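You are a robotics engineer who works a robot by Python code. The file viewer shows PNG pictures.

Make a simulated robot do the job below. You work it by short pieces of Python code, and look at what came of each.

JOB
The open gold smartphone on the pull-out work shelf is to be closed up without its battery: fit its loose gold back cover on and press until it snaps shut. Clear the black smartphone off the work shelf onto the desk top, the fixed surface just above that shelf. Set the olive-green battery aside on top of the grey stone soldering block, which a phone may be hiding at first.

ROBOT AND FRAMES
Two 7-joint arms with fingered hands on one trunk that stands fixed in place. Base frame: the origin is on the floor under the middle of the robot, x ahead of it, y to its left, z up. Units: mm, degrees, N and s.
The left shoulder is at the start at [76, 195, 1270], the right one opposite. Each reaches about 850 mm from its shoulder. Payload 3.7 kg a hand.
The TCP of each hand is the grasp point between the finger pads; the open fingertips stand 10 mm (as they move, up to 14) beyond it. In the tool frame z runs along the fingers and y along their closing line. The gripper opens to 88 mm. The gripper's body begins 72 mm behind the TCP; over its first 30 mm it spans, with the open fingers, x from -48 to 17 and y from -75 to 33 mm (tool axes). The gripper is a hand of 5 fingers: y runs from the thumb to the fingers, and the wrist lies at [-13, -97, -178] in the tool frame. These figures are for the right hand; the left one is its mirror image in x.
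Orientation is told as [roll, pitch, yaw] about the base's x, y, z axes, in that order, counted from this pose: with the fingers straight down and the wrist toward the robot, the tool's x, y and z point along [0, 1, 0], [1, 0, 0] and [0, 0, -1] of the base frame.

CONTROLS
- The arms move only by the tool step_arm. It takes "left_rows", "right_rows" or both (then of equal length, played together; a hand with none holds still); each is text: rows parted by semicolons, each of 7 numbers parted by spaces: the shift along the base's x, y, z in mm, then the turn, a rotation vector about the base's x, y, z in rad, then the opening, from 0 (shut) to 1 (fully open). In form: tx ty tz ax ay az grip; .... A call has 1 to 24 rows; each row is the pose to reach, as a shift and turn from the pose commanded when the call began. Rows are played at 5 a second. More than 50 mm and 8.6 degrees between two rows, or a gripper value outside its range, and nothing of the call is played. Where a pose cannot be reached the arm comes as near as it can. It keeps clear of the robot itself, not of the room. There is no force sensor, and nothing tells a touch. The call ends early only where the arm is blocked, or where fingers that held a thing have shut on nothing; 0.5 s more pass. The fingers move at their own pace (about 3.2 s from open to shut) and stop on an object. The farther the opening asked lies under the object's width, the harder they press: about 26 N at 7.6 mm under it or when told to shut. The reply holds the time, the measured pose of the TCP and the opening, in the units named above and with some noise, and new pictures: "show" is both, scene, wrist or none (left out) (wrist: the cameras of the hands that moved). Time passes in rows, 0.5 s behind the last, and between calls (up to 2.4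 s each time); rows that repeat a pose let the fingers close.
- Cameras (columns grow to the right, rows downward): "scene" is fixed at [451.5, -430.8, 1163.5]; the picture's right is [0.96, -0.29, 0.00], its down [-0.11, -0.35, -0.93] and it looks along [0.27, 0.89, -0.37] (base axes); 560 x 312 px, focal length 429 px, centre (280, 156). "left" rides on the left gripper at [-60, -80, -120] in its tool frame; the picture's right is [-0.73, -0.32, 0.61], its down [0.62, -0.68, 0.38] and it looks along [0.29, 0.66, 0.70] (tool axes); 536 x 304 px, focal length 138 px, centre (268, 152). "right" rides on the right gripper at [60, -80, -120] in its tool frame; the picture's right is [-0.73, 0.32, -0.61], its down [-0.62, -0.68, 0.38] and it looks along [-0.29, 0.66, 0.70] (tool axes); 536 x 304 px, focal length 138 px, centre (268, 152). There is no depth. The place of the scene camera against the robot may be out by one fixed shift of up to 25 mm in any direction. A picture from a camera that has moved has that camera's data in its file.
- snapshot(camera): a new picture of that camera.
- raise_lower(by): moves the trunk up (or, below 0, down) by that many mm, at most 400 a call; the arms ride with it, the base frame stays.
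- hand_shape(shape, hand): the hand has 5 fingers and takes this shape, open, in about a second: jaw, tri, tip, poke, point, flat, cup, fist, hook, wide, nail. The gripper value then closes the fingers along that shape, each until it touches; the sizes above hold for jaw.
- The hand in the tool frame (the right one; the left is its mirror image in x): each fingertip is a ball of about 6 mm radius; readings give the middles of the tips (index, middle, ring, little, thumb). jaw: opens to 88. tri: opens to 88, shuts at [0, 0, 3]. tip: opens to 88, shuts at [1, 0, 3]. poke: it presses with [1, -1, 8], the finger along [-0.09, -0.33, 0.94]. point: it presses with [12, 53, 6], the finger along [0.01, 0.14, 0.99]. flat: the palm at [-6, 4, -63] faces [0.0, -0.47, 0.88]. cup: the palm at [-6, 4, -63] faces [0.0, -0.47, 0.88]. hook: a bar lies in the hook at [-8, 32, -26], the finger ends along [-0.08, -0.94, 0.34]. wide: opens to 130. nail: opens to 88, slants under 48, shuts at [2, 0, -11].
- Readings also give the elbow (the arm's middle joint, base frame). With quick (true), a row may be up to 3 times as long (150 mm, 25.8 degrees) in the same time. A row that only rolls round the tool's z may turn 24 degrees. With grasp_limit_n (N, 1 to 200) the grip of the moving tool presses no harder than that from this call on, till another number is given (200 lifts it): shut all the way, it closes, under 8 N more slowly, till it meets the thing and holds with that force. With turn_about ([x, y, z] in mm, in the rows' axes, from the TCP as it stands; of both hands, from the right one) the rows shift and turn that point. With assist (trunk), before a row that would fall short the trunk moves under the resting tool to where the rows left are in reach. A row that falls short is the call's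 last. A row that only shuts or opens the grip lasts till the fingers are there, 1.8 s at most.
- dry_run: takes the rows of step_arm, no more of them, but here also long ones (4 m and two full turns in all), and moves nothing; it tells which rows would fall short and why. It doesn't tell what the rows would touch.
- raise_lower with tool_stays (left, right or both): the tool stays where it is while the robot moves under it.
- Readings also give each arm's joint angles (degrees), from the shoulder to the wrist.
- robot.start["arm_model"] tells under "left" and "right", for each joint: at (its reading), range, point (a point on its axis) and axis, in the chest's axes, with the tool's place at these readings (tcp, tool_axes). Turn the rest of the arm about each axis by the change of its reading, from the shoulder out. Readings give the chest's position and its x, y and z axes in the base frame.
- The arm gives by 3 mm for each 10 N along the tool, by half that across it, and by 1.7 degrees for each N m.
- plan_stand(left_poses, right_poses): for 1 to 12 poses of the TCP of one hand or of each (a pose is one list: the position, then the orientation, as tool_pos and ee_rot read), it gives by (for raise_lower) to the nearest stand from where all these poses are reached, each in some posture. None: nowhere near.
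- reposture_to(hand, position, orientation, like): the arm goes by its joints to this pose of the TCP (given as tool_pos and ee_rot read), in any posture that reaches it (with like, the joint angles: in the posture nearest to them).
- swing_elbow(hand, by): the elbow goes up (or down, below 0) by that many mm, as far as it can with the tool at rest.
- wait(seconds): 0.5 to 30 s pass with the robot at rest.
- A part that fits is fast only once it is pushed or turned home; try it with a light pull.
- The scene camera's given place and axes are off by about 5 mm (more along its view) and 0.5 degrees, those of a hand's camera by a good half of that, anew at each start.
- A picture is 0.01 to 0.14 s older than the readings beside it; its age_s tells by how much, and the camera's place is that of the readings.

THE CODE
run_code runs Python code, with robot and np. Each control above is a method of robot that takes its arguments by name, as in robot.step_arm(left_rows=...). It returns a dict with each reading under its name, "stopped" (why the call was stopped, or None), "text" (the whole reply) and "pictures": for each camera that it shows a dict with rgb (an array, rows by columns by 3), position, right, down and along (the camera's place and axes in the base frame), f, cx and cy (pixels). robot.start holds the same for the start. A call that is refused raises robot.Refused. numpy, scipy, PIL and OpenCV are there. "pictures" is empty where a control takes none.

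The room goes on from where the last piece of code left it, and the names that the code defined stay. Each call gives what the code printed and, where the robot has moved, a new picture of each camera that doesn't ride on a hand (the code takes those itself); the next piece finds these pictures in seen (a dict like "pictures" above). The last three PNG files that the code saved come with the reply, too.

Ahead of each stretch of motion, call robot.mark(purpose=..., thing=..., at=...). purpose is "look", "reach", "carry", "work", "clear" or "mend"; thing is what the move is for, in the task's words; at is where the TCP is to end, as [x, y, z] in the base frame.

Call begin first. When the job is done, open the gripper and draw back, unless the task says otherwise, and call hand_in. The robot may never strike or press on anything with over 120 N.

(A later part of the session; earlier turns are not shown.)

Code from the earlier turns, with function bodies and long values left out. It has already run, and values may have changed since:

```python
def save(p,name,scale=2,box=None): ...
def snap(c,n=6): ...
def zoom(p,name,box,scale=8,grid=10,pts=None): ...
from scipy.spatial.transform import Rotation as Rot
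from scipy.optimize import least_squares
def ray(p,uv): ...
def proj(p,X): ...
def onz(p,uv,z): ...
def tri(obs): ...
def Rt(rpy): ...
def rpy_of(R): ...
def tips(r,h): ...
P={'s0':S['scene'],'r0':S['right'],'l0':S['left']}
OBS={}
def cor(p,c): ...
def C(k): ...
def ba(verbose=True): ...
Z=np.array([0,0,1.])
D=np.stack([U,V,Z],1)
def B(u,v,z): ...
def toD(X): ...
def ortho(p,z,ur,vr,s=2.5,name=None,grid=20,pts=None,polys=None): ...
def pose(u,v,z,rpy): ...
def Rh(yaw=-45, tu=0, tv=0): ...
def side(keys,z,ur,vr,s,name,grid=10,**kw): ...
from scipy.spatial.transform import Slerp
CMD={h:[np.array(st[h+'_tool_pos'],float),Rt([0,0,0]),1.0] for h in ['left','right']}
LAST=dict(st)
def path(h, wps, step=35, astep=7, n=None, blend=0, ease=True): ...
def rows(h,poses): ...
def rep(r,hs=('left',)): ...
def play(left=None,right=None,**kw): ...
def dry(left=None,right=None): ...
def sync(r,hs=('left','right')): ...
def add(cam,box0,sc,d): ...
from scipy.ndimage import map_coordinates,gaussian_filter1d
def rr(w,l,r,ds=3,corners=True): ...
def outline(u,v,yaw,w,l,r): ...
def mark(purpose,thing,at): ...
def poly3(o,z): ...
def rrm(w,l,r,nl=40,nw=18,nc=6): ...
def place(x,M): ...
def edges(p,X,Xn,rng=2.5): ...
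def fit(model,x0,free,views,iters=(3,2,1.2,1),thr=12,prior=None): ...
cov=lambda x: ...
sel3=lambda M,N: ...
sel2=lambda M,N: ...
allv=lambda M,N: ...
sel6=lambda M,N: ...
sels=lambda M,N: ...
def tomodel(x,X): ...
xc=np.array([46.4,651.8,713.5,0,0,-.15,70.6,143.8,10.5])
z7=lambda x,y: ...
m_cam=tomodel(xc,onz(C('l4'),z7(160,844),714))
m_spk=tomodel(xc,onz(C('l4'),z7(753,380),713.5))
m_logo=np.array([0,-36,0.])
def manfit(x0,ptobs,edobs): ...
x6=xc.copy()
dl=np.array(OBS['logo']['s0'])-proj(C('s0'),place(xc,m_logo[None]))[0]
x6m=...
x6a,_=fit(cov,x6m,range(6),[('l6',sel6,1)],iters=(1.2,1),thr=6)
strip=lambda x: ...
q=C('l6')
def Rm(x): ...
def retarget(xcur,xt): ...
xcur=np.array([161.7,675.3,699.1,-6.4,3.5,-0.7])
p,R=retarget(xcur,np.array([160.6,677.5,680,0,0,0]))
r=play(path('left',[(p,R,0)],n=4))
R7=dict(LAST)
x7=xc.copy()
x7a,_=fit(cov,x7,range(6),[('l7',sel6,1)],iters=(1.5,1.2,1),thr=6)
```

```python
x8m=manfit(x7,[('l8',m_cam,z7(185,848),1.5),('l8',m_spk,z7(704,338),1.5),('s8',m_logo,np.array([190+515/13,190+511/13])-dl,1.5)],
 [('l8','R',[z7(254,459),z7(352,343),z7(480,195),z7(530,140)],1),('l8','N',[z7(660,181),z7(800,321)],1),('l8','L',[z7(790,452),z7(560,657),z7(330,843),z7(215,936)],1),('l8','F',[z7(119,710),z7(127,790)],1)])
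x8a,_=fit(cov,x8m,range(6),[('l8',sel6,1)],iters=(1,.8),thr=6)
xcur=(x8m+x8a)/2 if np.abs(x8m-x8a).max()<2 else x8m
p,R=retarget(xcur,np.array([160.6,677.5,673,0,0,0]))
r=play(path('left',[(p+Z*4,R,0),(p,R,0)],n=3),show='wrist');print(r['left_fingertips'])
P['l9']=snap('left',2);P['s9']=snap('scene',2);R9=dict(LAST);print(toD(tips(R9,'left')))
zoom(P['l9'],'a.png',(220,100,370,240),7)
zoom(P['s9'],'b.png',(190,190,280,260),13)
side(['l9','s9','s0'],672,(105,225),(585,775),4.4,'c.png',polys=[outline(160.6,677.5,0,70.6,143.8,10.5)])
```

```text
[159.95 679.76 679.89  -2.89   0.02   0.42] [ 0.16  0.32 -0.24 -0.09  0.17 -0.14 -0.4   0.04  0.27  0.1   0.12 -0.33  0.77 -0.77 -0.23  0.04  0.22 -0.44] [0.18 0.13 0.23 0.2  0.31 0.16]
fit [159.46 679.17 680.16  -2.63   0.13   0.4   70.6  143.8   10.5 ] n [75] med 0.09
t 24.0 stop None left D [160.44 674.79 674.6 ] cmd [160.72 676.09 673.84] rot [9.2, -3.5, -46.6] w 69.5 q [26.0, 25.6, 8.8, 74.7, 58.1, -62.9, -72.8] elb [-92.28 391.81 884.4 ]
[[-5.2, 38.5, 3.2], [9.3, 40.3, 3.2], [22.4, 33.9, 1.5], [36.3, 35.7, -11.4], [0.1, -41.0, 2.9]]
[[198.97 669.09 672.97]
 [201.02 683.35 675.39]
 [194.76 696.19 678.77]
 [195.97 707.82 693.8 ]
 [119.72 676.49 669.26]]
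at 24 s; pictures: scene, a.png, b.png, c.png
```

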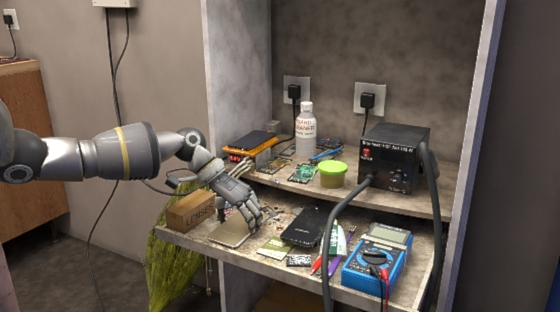

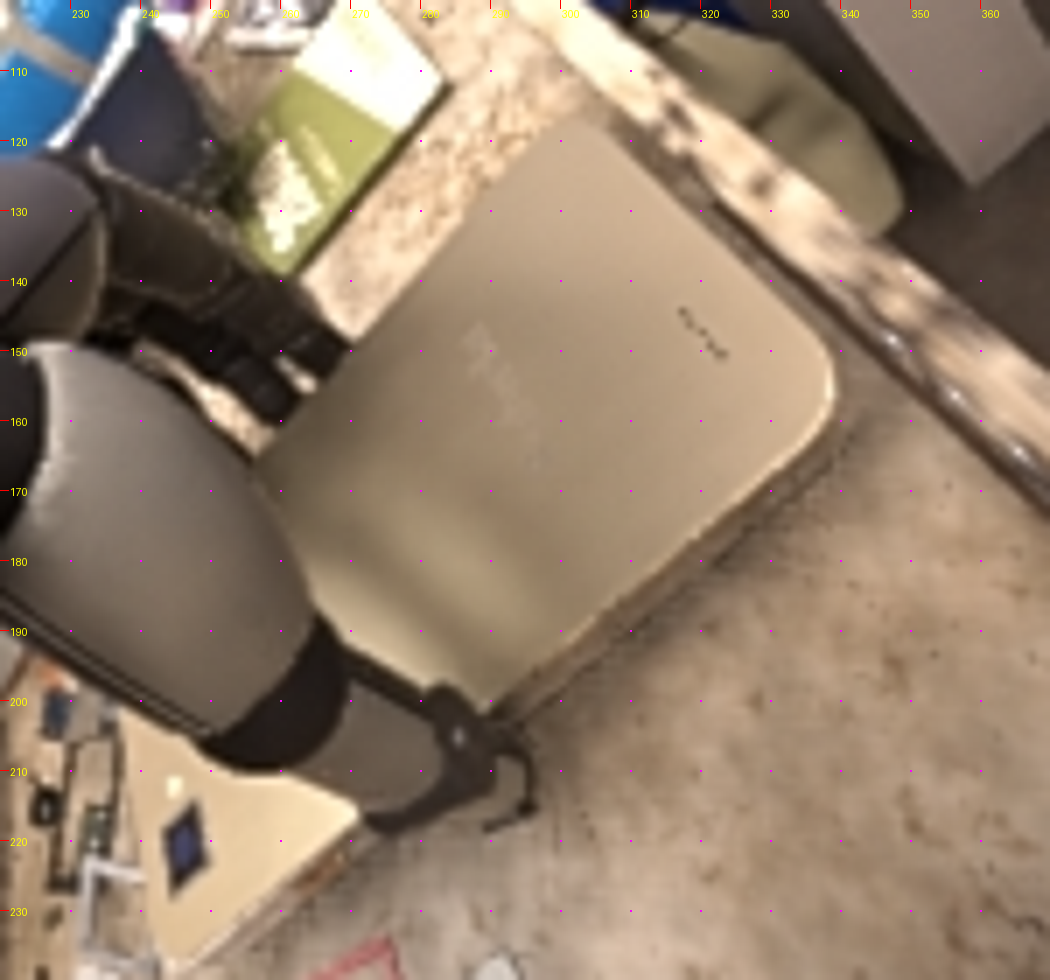

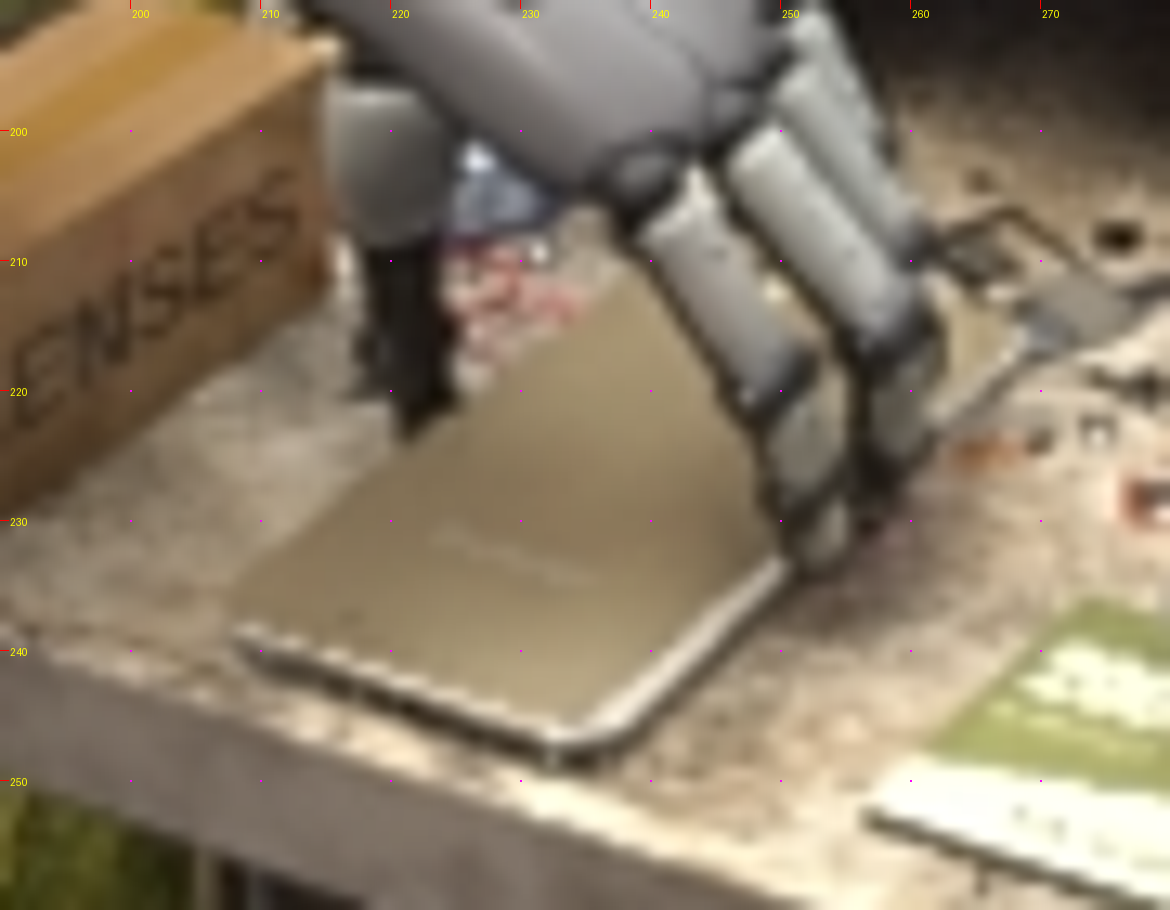

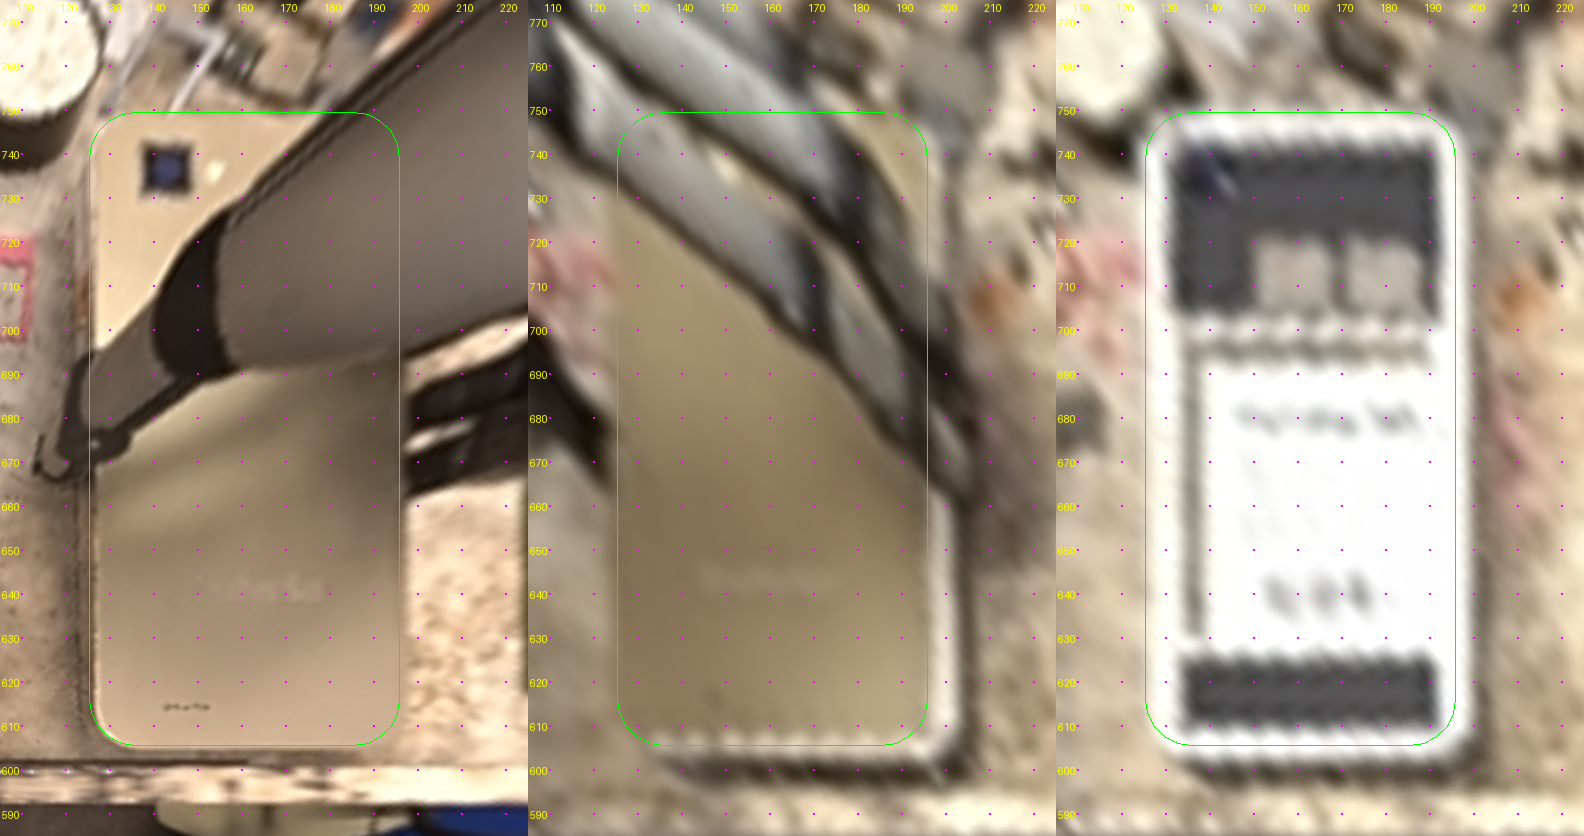

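```python
x9m=manfit(x7,[('l9',m_cam,z7(185,849),1.5),('l9',m_spk,z7(704,335),1.5),('s9',m_logo,np.array([190+508/13,190+558/13])-dl,1.5)],
 [('l9','R',[z7(254,459),z7(352,343),z7(480,193),z7(530,138)],1),('l9','N',[z7(660,178),z7(800,318)],1),('l9','L',[z7(790,451),z7(560,655),z7(330,845),z7(215,940)],1),('l9','F',[z7(119,710),z7(127,790)],1)])
x9a,_=fit(cov,x9m,range(6),[('l9',sel6,1)],iters=(1,.8),thr=6)
for k in ['l6','l8','l9']: print(k,toD(P[k]['position']))
```

```text
[160.93 675.94 673.89  -0.79   0.32  -0.35] [ 0.01  0.57 -0.4   0.01 -0.05  0.38 -0.33 -0.05  0.16 -0.09 -0.   -0.39  0.76 -0.55 -0.33 -0.21  0.02 -0.52] [0.18 0.13 0.22 0.2  0.31 0.16]
fit [161.71 676.63 672.49   0.15  -0.49   0.09  70.6  143.8   10.5 ] n [74] med 0.1
l6 [ 81.18 615.61 819.8 ]
l8 [ 72.27 606.98 788.6 ]
l9 [ 72.76 599.41 777.6 ]
at 24 s; pictures: none, as the robot has not moved
```

```python
p=CMD['left'][0]+B(-.4,.9,-2.4);R=CMD['left'][1]
r=play([(p,R,0)],show='wrist')
P['l10']=snap('left',2)
x10,_=fit(cov,x9a+np.r_[-.6,.7,-1,np.zeros(6)],range(6),[('l10',sel6,1)],iters=(1.2,1,.8),thr=6)
mark('clear','gold back cover',B(161,678,698))
r=play([(p,R,.95)]+[(p+Z*6,R,.95),(p+Z*16,Slerp([0,1],Rot.from_matrix([R,Rh(-45)]))(.35).as_matrix(),.95),(B(161,678,695),Slerp([0,1],Rot.from_matrix([R,Rh(-45)]))(.8).as_matrix(),.95),(B(161.5,678.5,698),Rh(-45),.95)])
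P['l11']=snap('left');P['s11']=snap('scene');R11=dict(LAST)
x11,_=fit(cov,np.r_[160.6,677.5,672,0,0,0,xc[6:]],[0,1,2,5],[('l11',sel3,1)],iters=(1.5,1,.8),thr=6)
zoom(P['l11'],'a.png',(220,100,370,240),7)
zoom(P['s11'],'b.png',(190,190,280,260),13)
side(['l11','s11','s0'],672,(105,225),(585,775),4.4,'c.png',polys=[outline(160.6,677.5,0,70.6,143.8,10.5)])
```

```text
t 24.5 stop None left D [159.88 675.92 673.5 ] cmd [160.32 676.99 671.44] rot [9.1, -3.5, -46.4] w 69.5 q [26.3, 25.6, 8.9, 73.9, 58.5, -62.8, -73.4] elb [-90.72 395.63 884.  ]
fit [160.33 677.72 673.48   1.14  -1.96  -0.16  70.6  143.8   10.5 ] n [71] med 0.13
t 26.7 stop None left D [160.65 678.4  697.1 ] cmd [161.5 678.5 698. ] rot [0.0, 0.0, -45.0] w 84.5 q [31.5, 28.1, 6.9, 72.1, 58.1, -72.5, -64.3] elb [-82.17 419.46 898.6 ]
fit [160.89 677.54 674.55   0.     0.     0.06  70.6  143.8   10.5 ] n [78] med 0.17
at 27 s; pictures: scene, a.png, b.png, c.png
```

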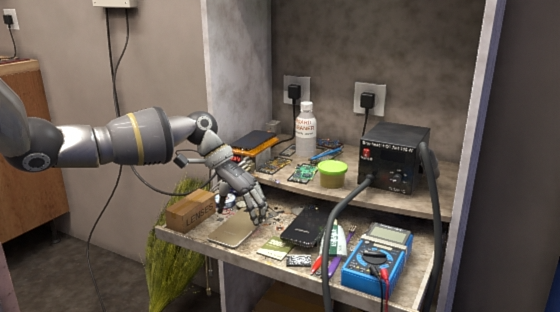

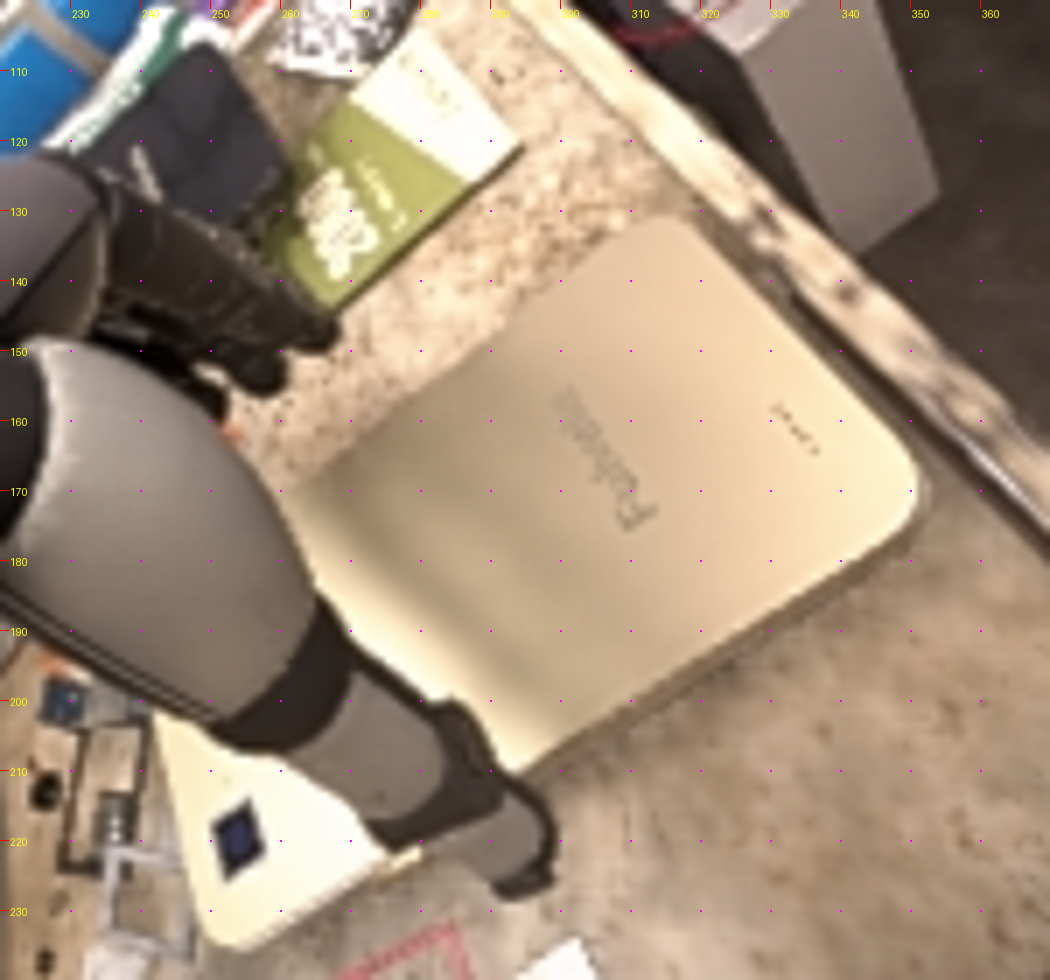

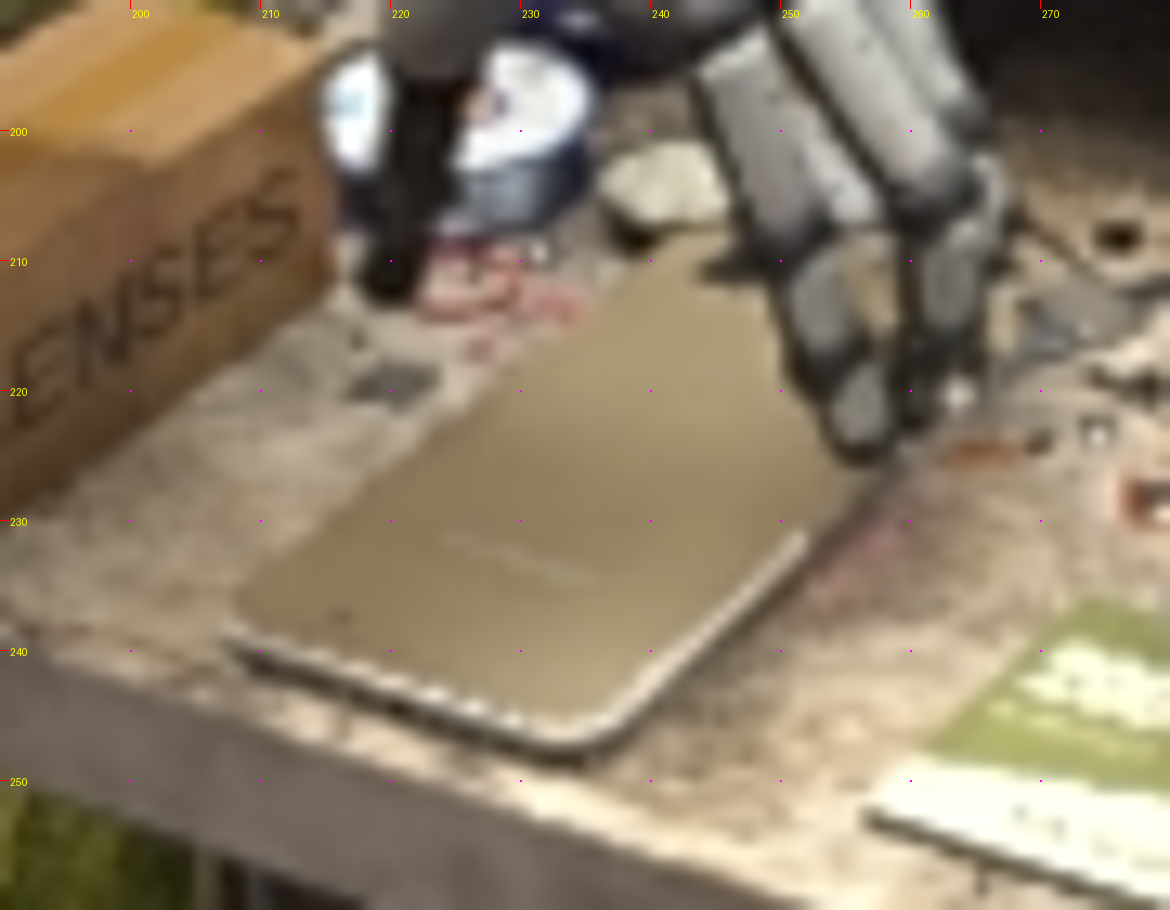

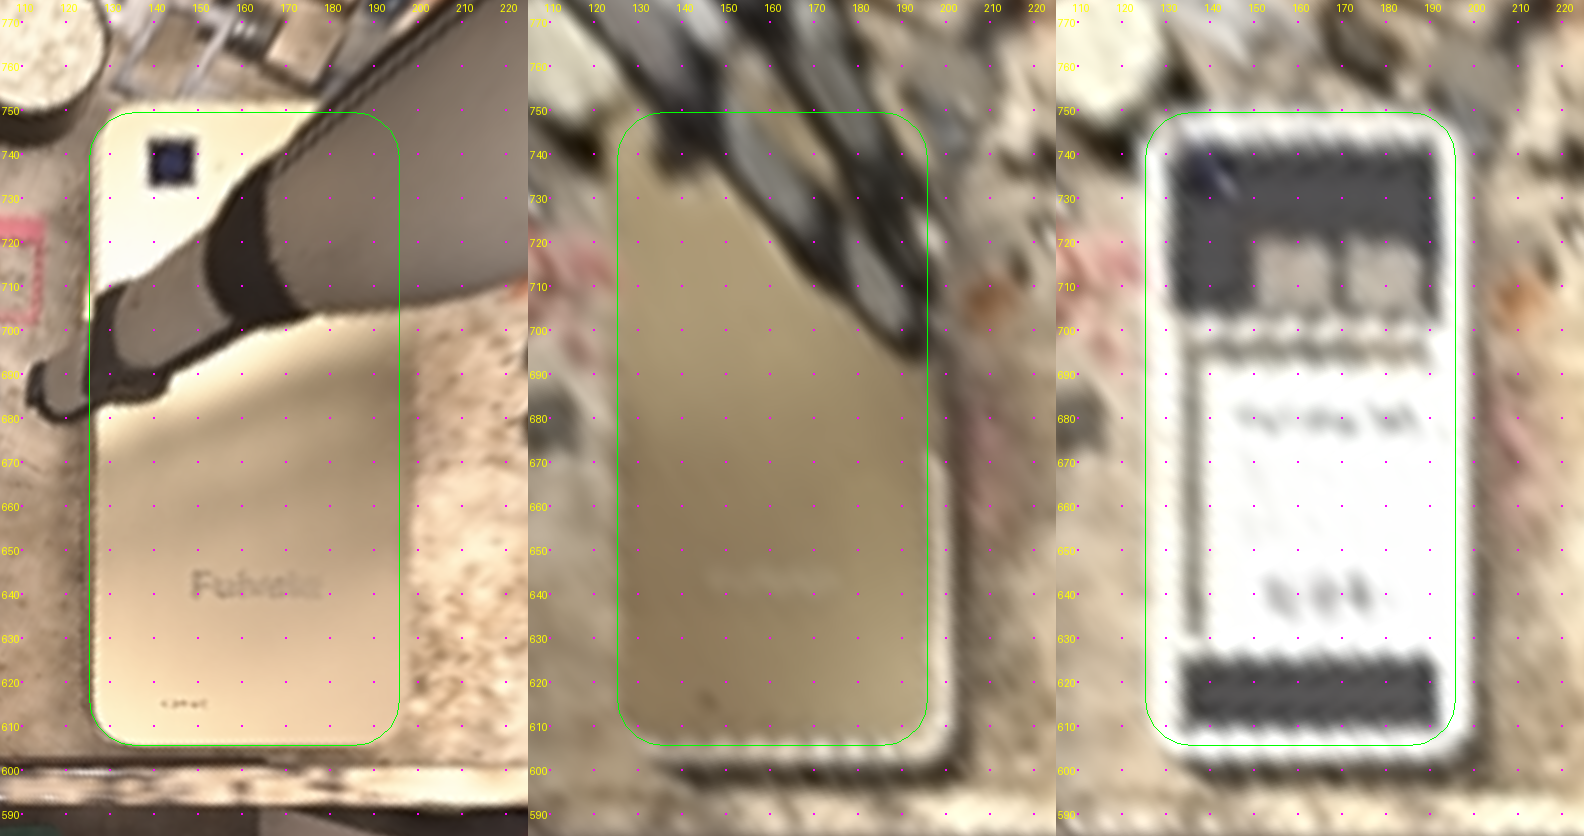

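```python
mark('work','gold back cover',B(162,678.5,673))
r=robot.hand_shape(shape='poke',hand='left');rep(r);print(r['left_fingertips'])
CMD['left'][2]=1.0
P['l12']=snap('left',3);P['s12']=snap('scene',3)
print(toD(tips(r,'left')))
zoom(P['l12'],'a.png',(220,100,370,240),7)
zoom(P['s12'],'b.png',(190,170,290,260),11)
```

```text
t 28.3 stop None left D [160.44 678.47 697.  ] cmd [161.5 678.5 698. ] rot [0.0, 0.0, -45.0] w 0.3 q [31.4, 28.1, 6.9, 72.1, 58.1, -72.5, -64.3] elb [-82.59 418.18 899.2 ]
[[0.1, 10.5, 5.2], [6.6, -3.3, -35.3], [20.6, -5.9, -39.3], [31.9, -7.6, -46.8], [-30.2, 33.9, -25.6]]
[[170.94 678.57 691.8 ]
 [157.14 685.07 732.3 ]
 [154.54 699.07 736.3 ]
 [152.84 710.37 743.8 ]
 [194.34 648.27 722.6 ]]
at 28 s; pictures: scene, a.png, b.png
```

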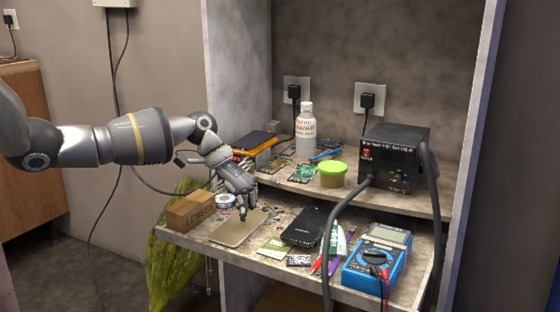

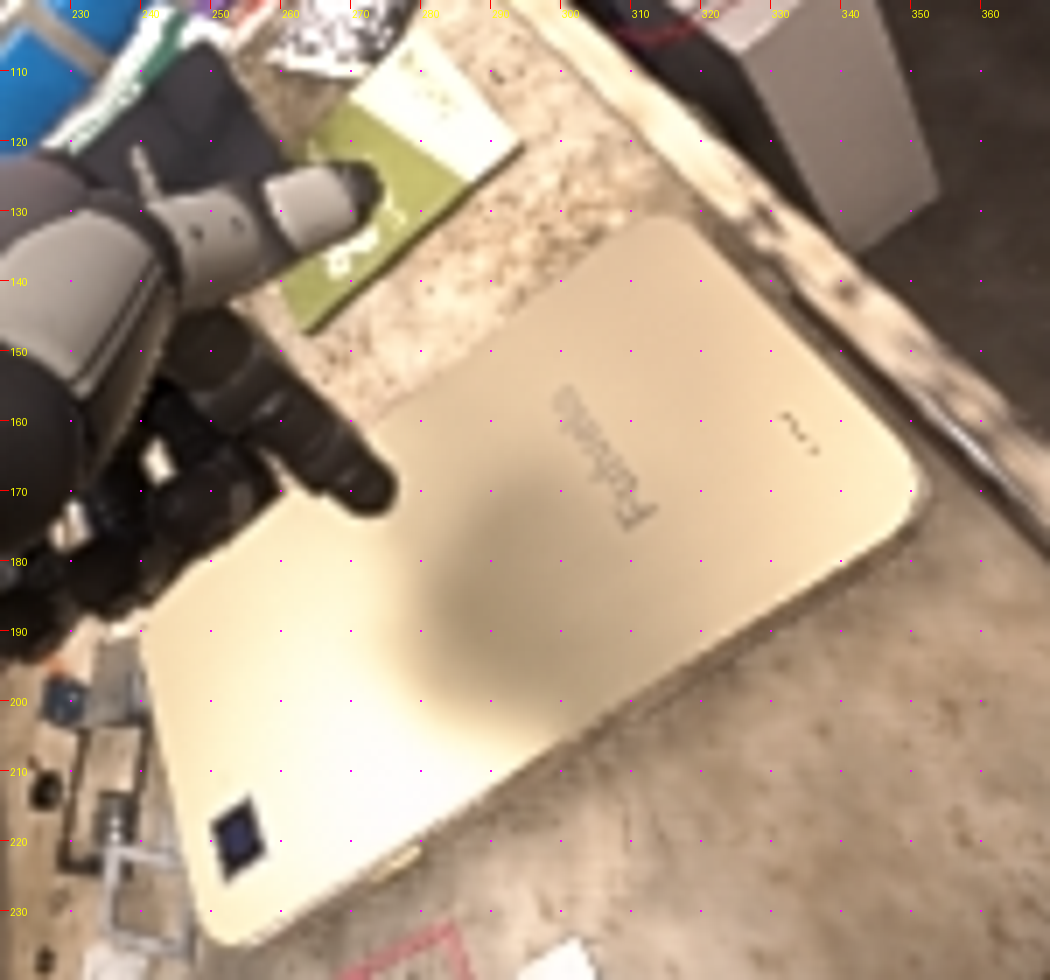

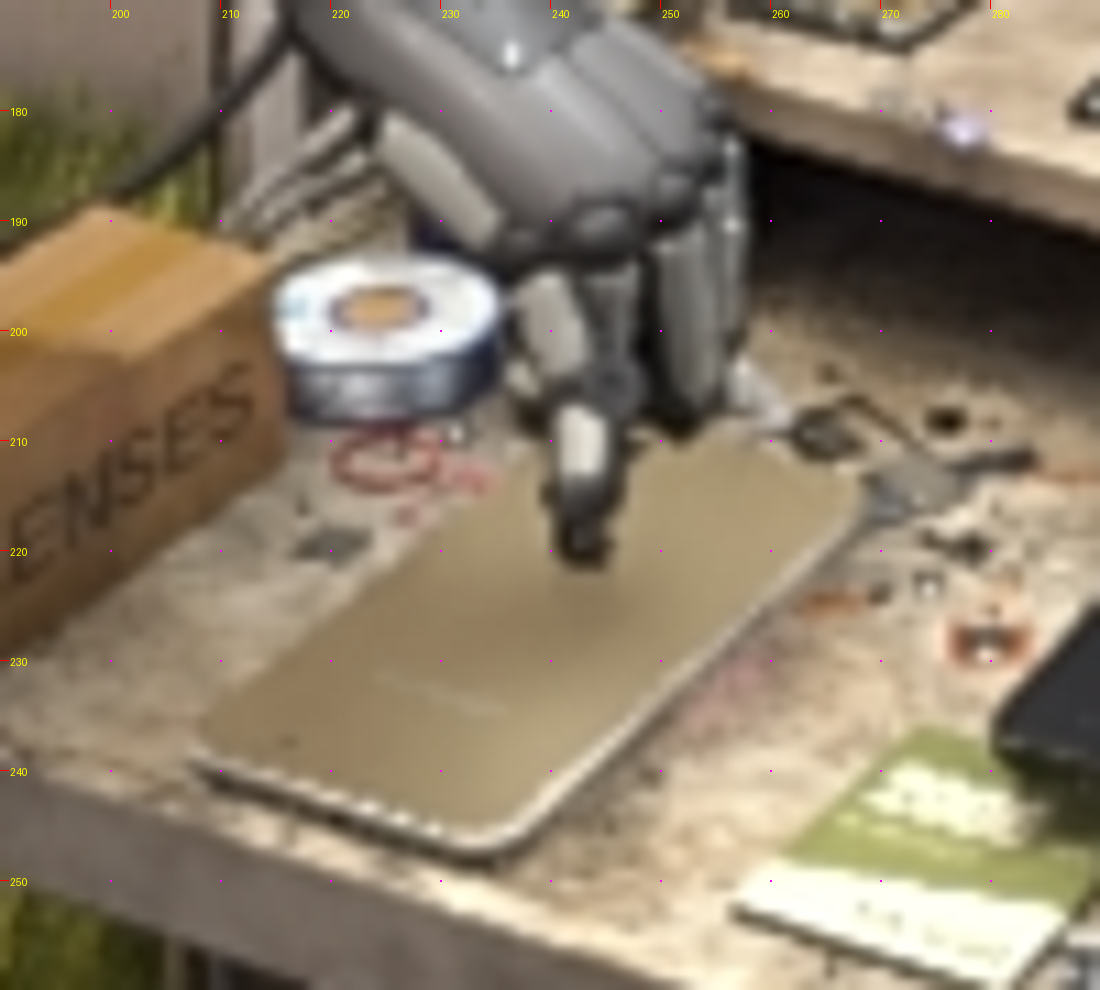

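```python
x12,_=fit(cov,x11,[0,1,2,5],[('l12',lambda M,N:~((M[:,0]>30)&(M[:,1]>-12)),1)],iters=(1.5,1,.8),thr=6)
r=play([(B(155,678,692),Rh(-45),1),(B(153,678,689),Rh(-45),1)],grasp_limit_n=200);print(r['left_fingertips']);print(toD(tips(r,'left')))
```

```text
fit [161.48 677.59 674.4    0.     0.    -0.45  70.6  143.8   10.5 ] n [105] med 0.14
t 29.2 stop None left D [152.88 677.13 687.5 ] cmd [153. 678. 689.] rot [0.0, 0.0, -45.0] w 0.3 q [30.6, 28.2, 7.4, 71.1, 58.8, -71.7, -65.9] elb [-86.62 417.69 898.2 ]
[[-1.9, 1.4, 3.5], [7.3, -2.6, -39.0], [21.9, -6.5, -47.4], [31.1, -7.5, -51.7], [-8.9, -3.0, -34.6]]
[[154.28 675.23 684.  ]
 [150.28 684.43 726.5 ]
 [146.38 699.03 734.9 ]
 [145.38 708.23 739.2 ]
 [149.88 668.23 722.1 ]]
at 29 s; pictures: scene
```

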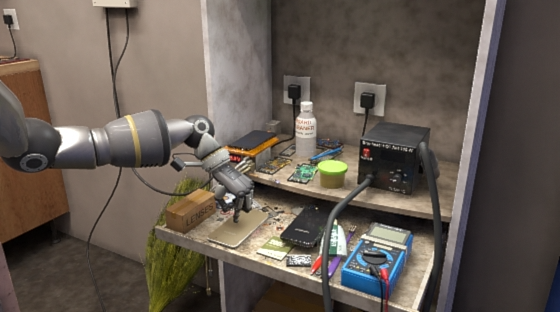

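```python
r=play([(B(160.5,679,z),Rh(-45),1) for z in (687,683,680,677,674.5)]);print(r['left_fingertips']);print(toD(tips(r,'left')))
P['l13']=snap('left',2);P['s13']=snap('scene',2)
selp=lambda M,N:~((M[:,0]>30)&(M[:,1]>-12))
x13,_=fit(cov,x11-np.r_[0,0,1,np.zeros(6)],[0,1,2,5],[('l13',selp,1)],iters=(1.5,1,.8),thr=6)
fit(cov,x13,range(6),[('l13',selp,1)],iters=(1,.8),thr=6)
print(toD(P['l13']['position']))
zoom(P['l13'],'a.png',(220,100,370,240),7)
zoom(P['s13'],'b.png',(190,170,290,260),11)
side(['l12','l13','s13'],672,(105,225),(585,775),4.4,'c.png',polys=[outline(160.6,677.5,0,70.6,143.8,10.5)])
```

```text
t 30.7 stop None left D [162.35 679.39 679.6 ] cmd [160.5 679.  674.5] rot [0.0, -0.3, -45.1] w 0.3 q [32.5, 27.3, 6.3, 67.7, 58.4, -70.3, -67.3] elb [-75.31 422.07 897.5 ]
[[-2.4, -1.9, 0.9], [7.3, -2.6, -39.0], [21.9, -6.5, -47.4], [31.1, -7.5, -51.7], [-6.0, -2.5, -35.6]]
[[160.45 676.99 678.69]
 [159.56 686.69 718.59]
 [155.64 701.3  726.97]
 [154.64 710.5  731.26]
 [159.65 673.39 715.19]]
fit [158.64 677.49 675.42   0.     0.    -0.28  70.6  143.8   10.5 ] n [81] med 0.15
fit [159.24 677.07 673.82   1.89  -0.38   0.19  70.6  143.8   10.5 ] n [93] med 0.16
[ 80.89 620.27 799.6 ]
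at 33 s; pictures: scene, a.png, b.png, c.png
```

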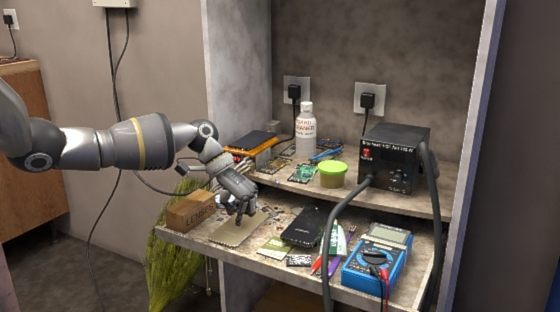

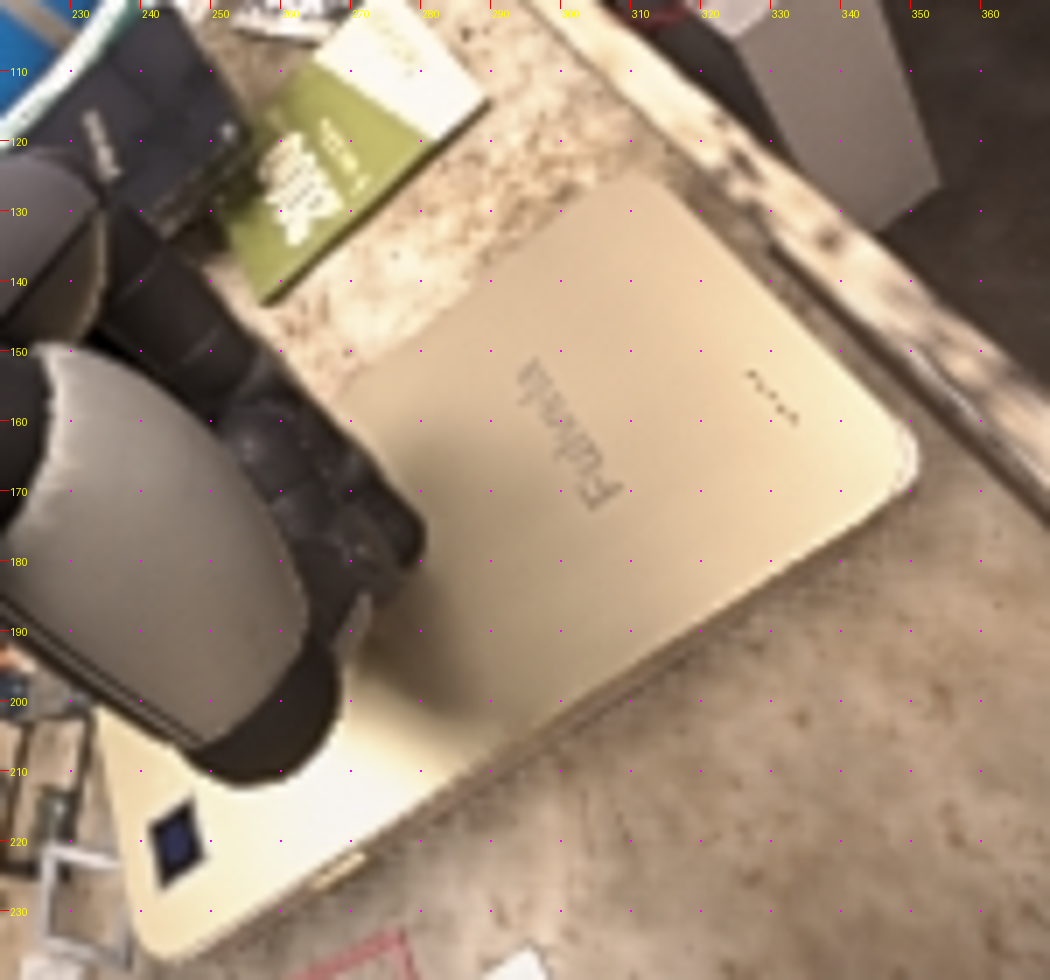

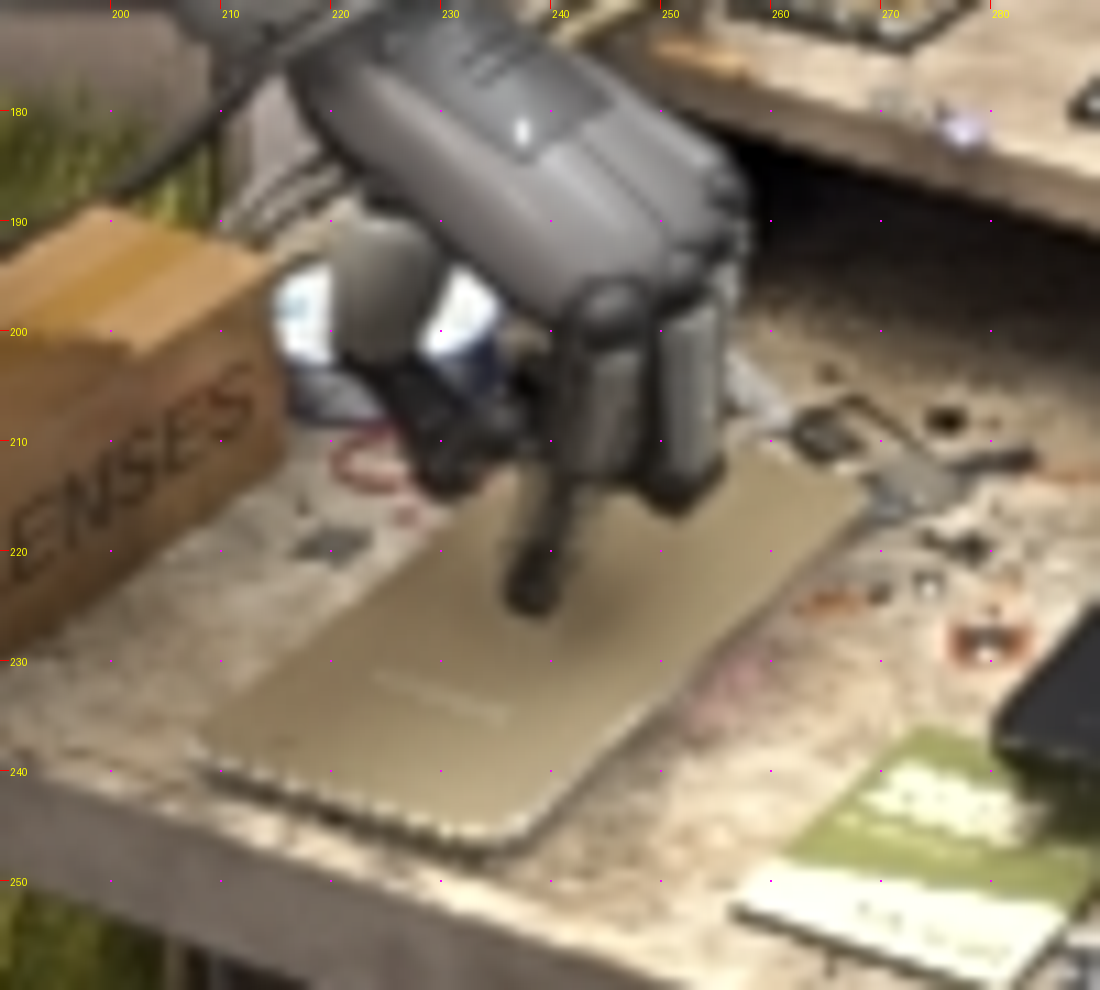

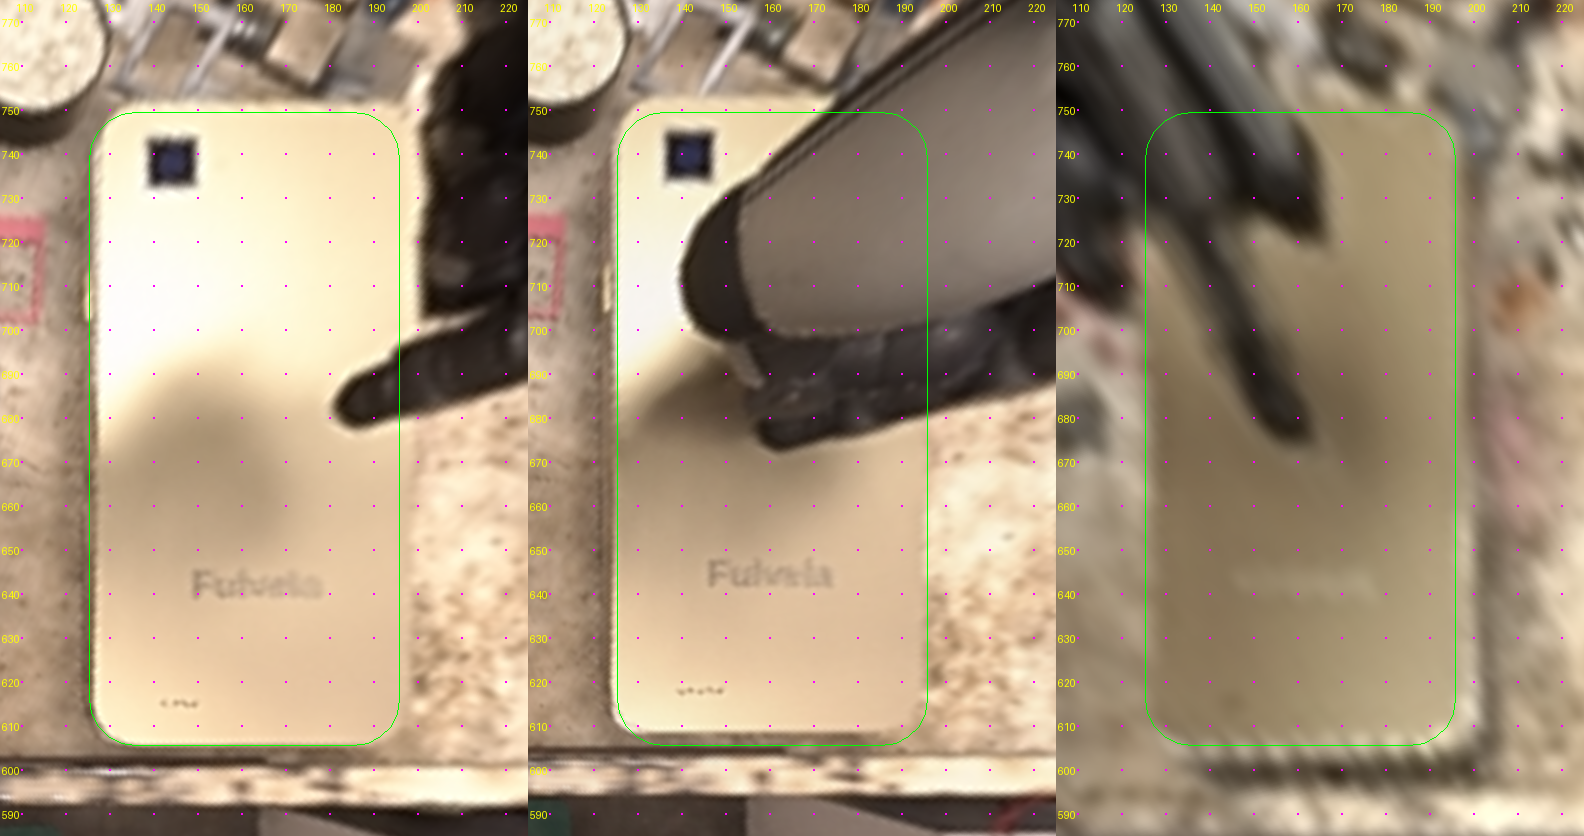

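```python
def shift(ka,kb,box,hp=2.5):
    from scipy.ndimage import gaussian_filter
    def pre(k):
        g=np.log(P[k]['rgb'].mean(2)+10);return gaussian_filter(g,.5)-gaussian_filter(g,hp)
    A,Bb=pre(ka),pre(kb);yy,xx=np.mgrid[box[1]:box[3],box[0]:box[2]].astype(float);a=A[box[1]:box[3],box[0]:box[2]]
    o=least_squares(lambda s:(map_coordinates(Bb,[yy+s[1],xx+s[0]],order=3)*s[2]+s[3]-a).ravel(),[0,0,1,0],diff_step=1e-3,x_scale=1)
    return o.x[:3]
for nm,box in [('logo',(222,229,238,237)),('near',(211,238,230,249)),('bat',(258,240,285,260)),('desk',(290,160,320,185)),('spk',(213,235,220,239))]:
    print(nm,shift('s11','s12',box),shift('s12','s13',box))
```

```text
logo [0.07 0.06 0.87] [0.33 0.33 0.68]
near [ 0.02 -0.01  1.01] [-0.21 -0.37  1.01]
bat [0.02 0.   1.  ] [0.01 0.   1.  ]
desk [ 0. -0.  1.] [0. 0. 1.]
spk [-0.08 -0.12  1.1 ] [-0.31 -0.26  1.08]
at 33 s; pictures: none, as the robot has not moved
```

```python
r=play([(B(159.5,679,z),Rh(-45),1) for z in (672,669.5,667)],show='both');print(r['left_fingertips']);print(toD(tips(r,'left')))
def keep(r,i):
    for c in r['pictures']:
        q=dict(r['pictures'][c]);q['rgb']=np.asarray(q['rgb']).astype(float);P[c[0]+str(i)]=q
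keep(r,14)
for nm,box in [('logo',(222,229,238,237)),('near',(211,238,230,249)),('bat',(258,240,285,260)),('spk',(213,235,220,239))]:
    print(nm,shift('s13','s14',box))
zoom(P['l14'],'a.png',(220,100,370,240),7)
zoom(P['s14'],'b.png',(190,170,290,260),11)
```

```text
t 34.3 stop None left D [160.09 678.96 679.8 ] cmd [159.5 679.  667. ] rot [0.3, -0.3, -45.0] w 0.3 q [32.5, 27.4, 6.5, 67.3, 58.7, -70.0, -67.8] elb [-75.31 422.07 897.5 ]
[[-2.6, -2.2, 1.6], [7.3, -2.6, -39.0], [21.9, -6.5, -47.4], [31.1, -7.5, -51.7], [-5.4, -3.7, -34.0]]
[[157.9  676.37 678.17]
 [157.28 686.06 718.82]
 [153.34 700.62 727.28]
 [152.32 709.79 731.62]
 [156.21 673.39 713.75]]
logo [0.51 0.01 0.94]
near [-0.62 -0.32  0.92]
bat [-0.  0.  1.]
spk [-0.34  0.43  0.43]
at 35 s; pictures: scene, a.png, b.png
```

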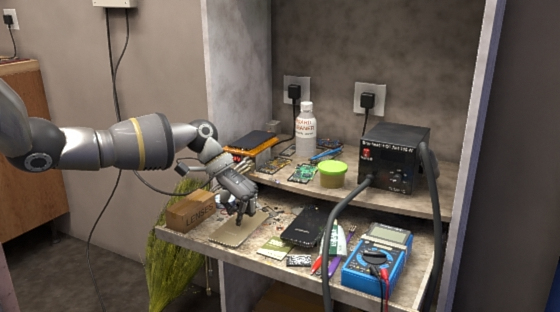

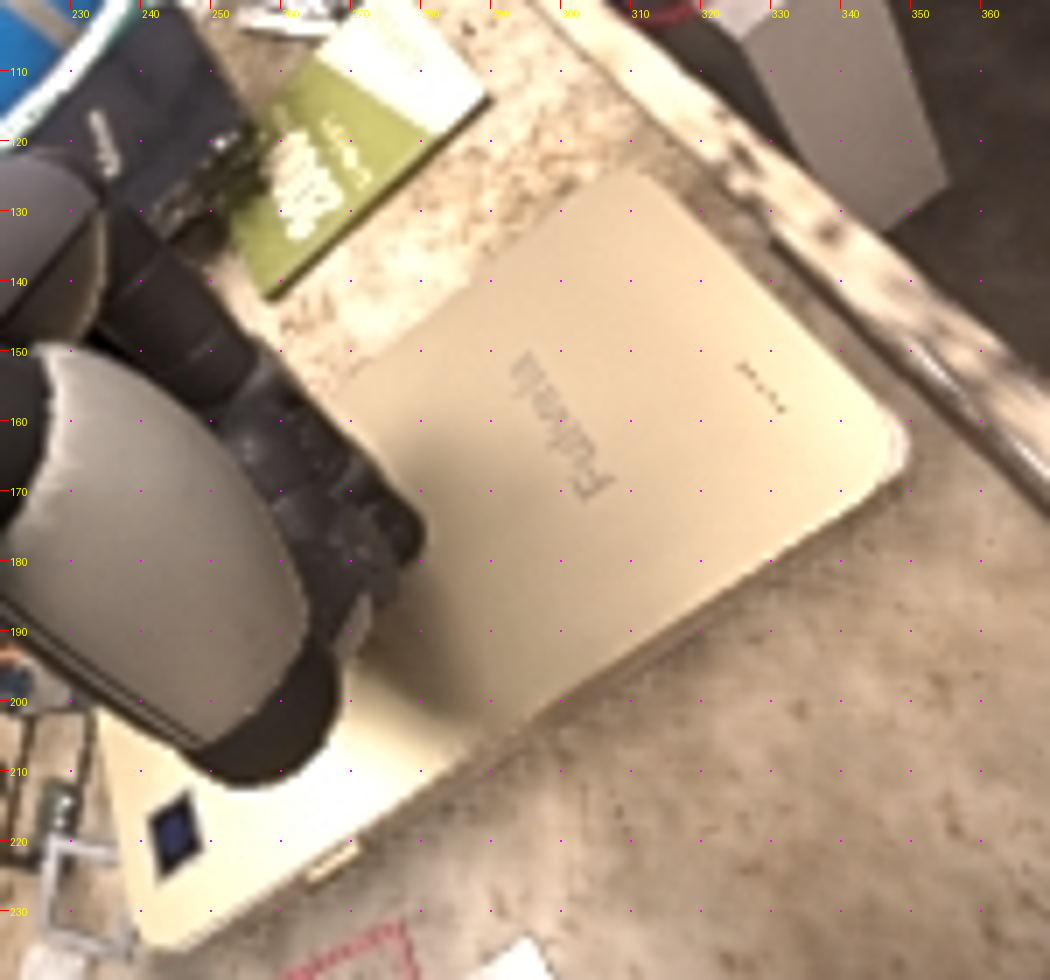

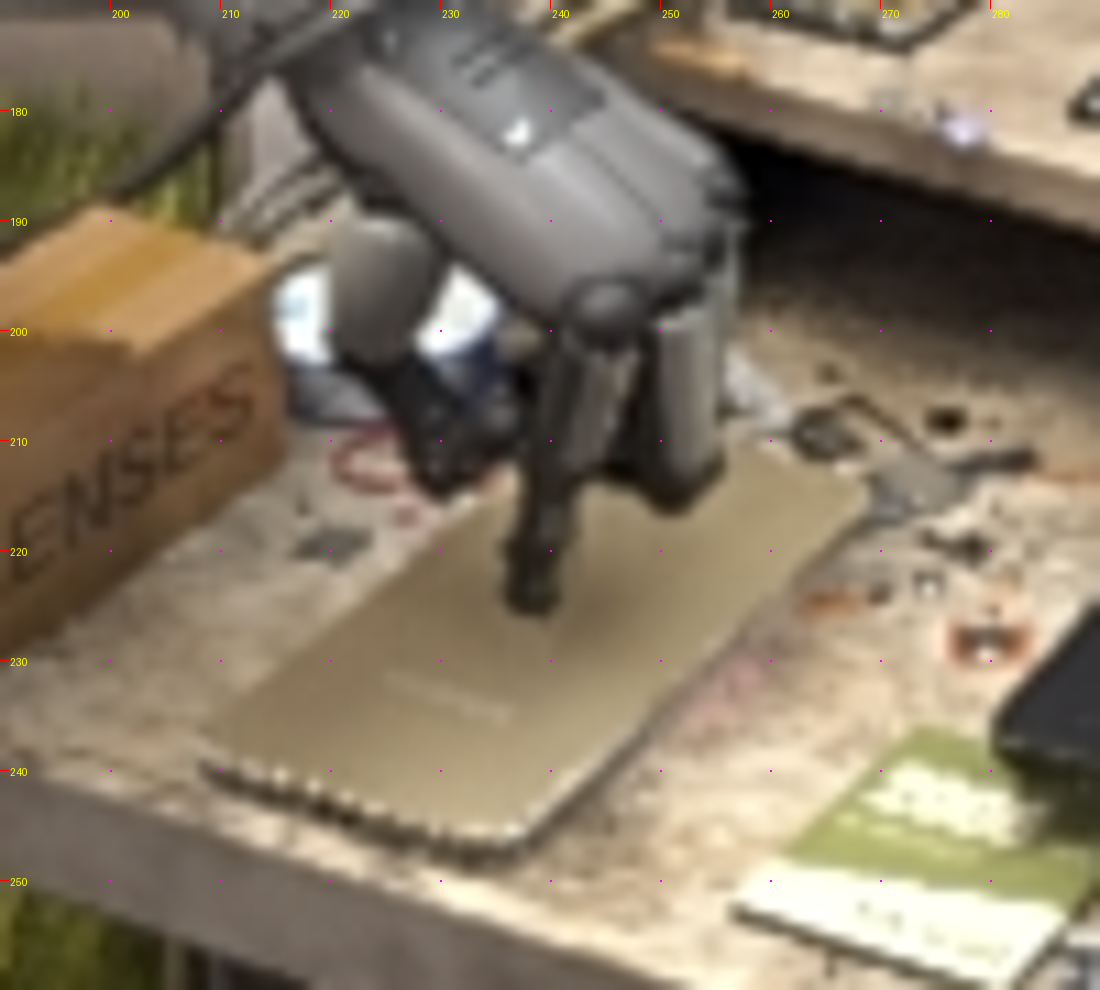

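```python
mark('work','gold back cover',B(161,724,672))
r=play([(B(160,679,676),Rh(-45),1),(B(160,679,687),Rh(-45),1),(B(160.5,692,696),Rh(-45),1),(B(161,712,697),Rh(-45),1),(B(161.5,724,692),Rh(-45),1)])
P['l15']=snap('left',4);P['s15']=snap('scene',4)
zoom(P['l15'],'a.png',(220,90,390,240),6)
zoom(P['s15'],'b.png',(190,170,290,260),11)
x15,_=fit(cov,np.r_[161.5,678,672.5,0,0,0,xc[6:]],[0,1,2,5],[('l15',lambda M,N:(M[:,1]<30)|(M[:,0]<-20),1)],iters=(1.5,1,.8),thr=6)
side(['l15','s12','s15'],672,(105,225),(585,775),4.4,'c.png',polys=[outline(160.6,677.5,0,70.6,143.8,10.5)])
for nm,box in [('logo',(222,229,238,237)),('near',(211,238,230,249)),('bat',(258,240,285,260)),('spk',(213,235,220,239))]:
    print(nm,shift('s11','s15',box))
```

```text
t 37.4 stop None left D [160.44 722.45 691.  ] cmd [161.5 724.  692. ] rot [0.0, 0.2, -45.0] w 0.3 q [41.3, 29.4, 5.1, 56.1, 59.5, -71.2, -72.3] elb [-55.72 453.54 921.5 ]
fit [160.62 679.73 674.01   0.     0.     0.86  70.6  143.8   10.5 ] n [92] med 0.2
logo [ 0.47 -0.19  1.76]
near [ 0.15 -0.54  0.81]
bat [0.02 0.   0.99]
spk [ 0.66 -0.56  0.57]
at 37 s; pictures: scene, a.png, b.png, c.png
```

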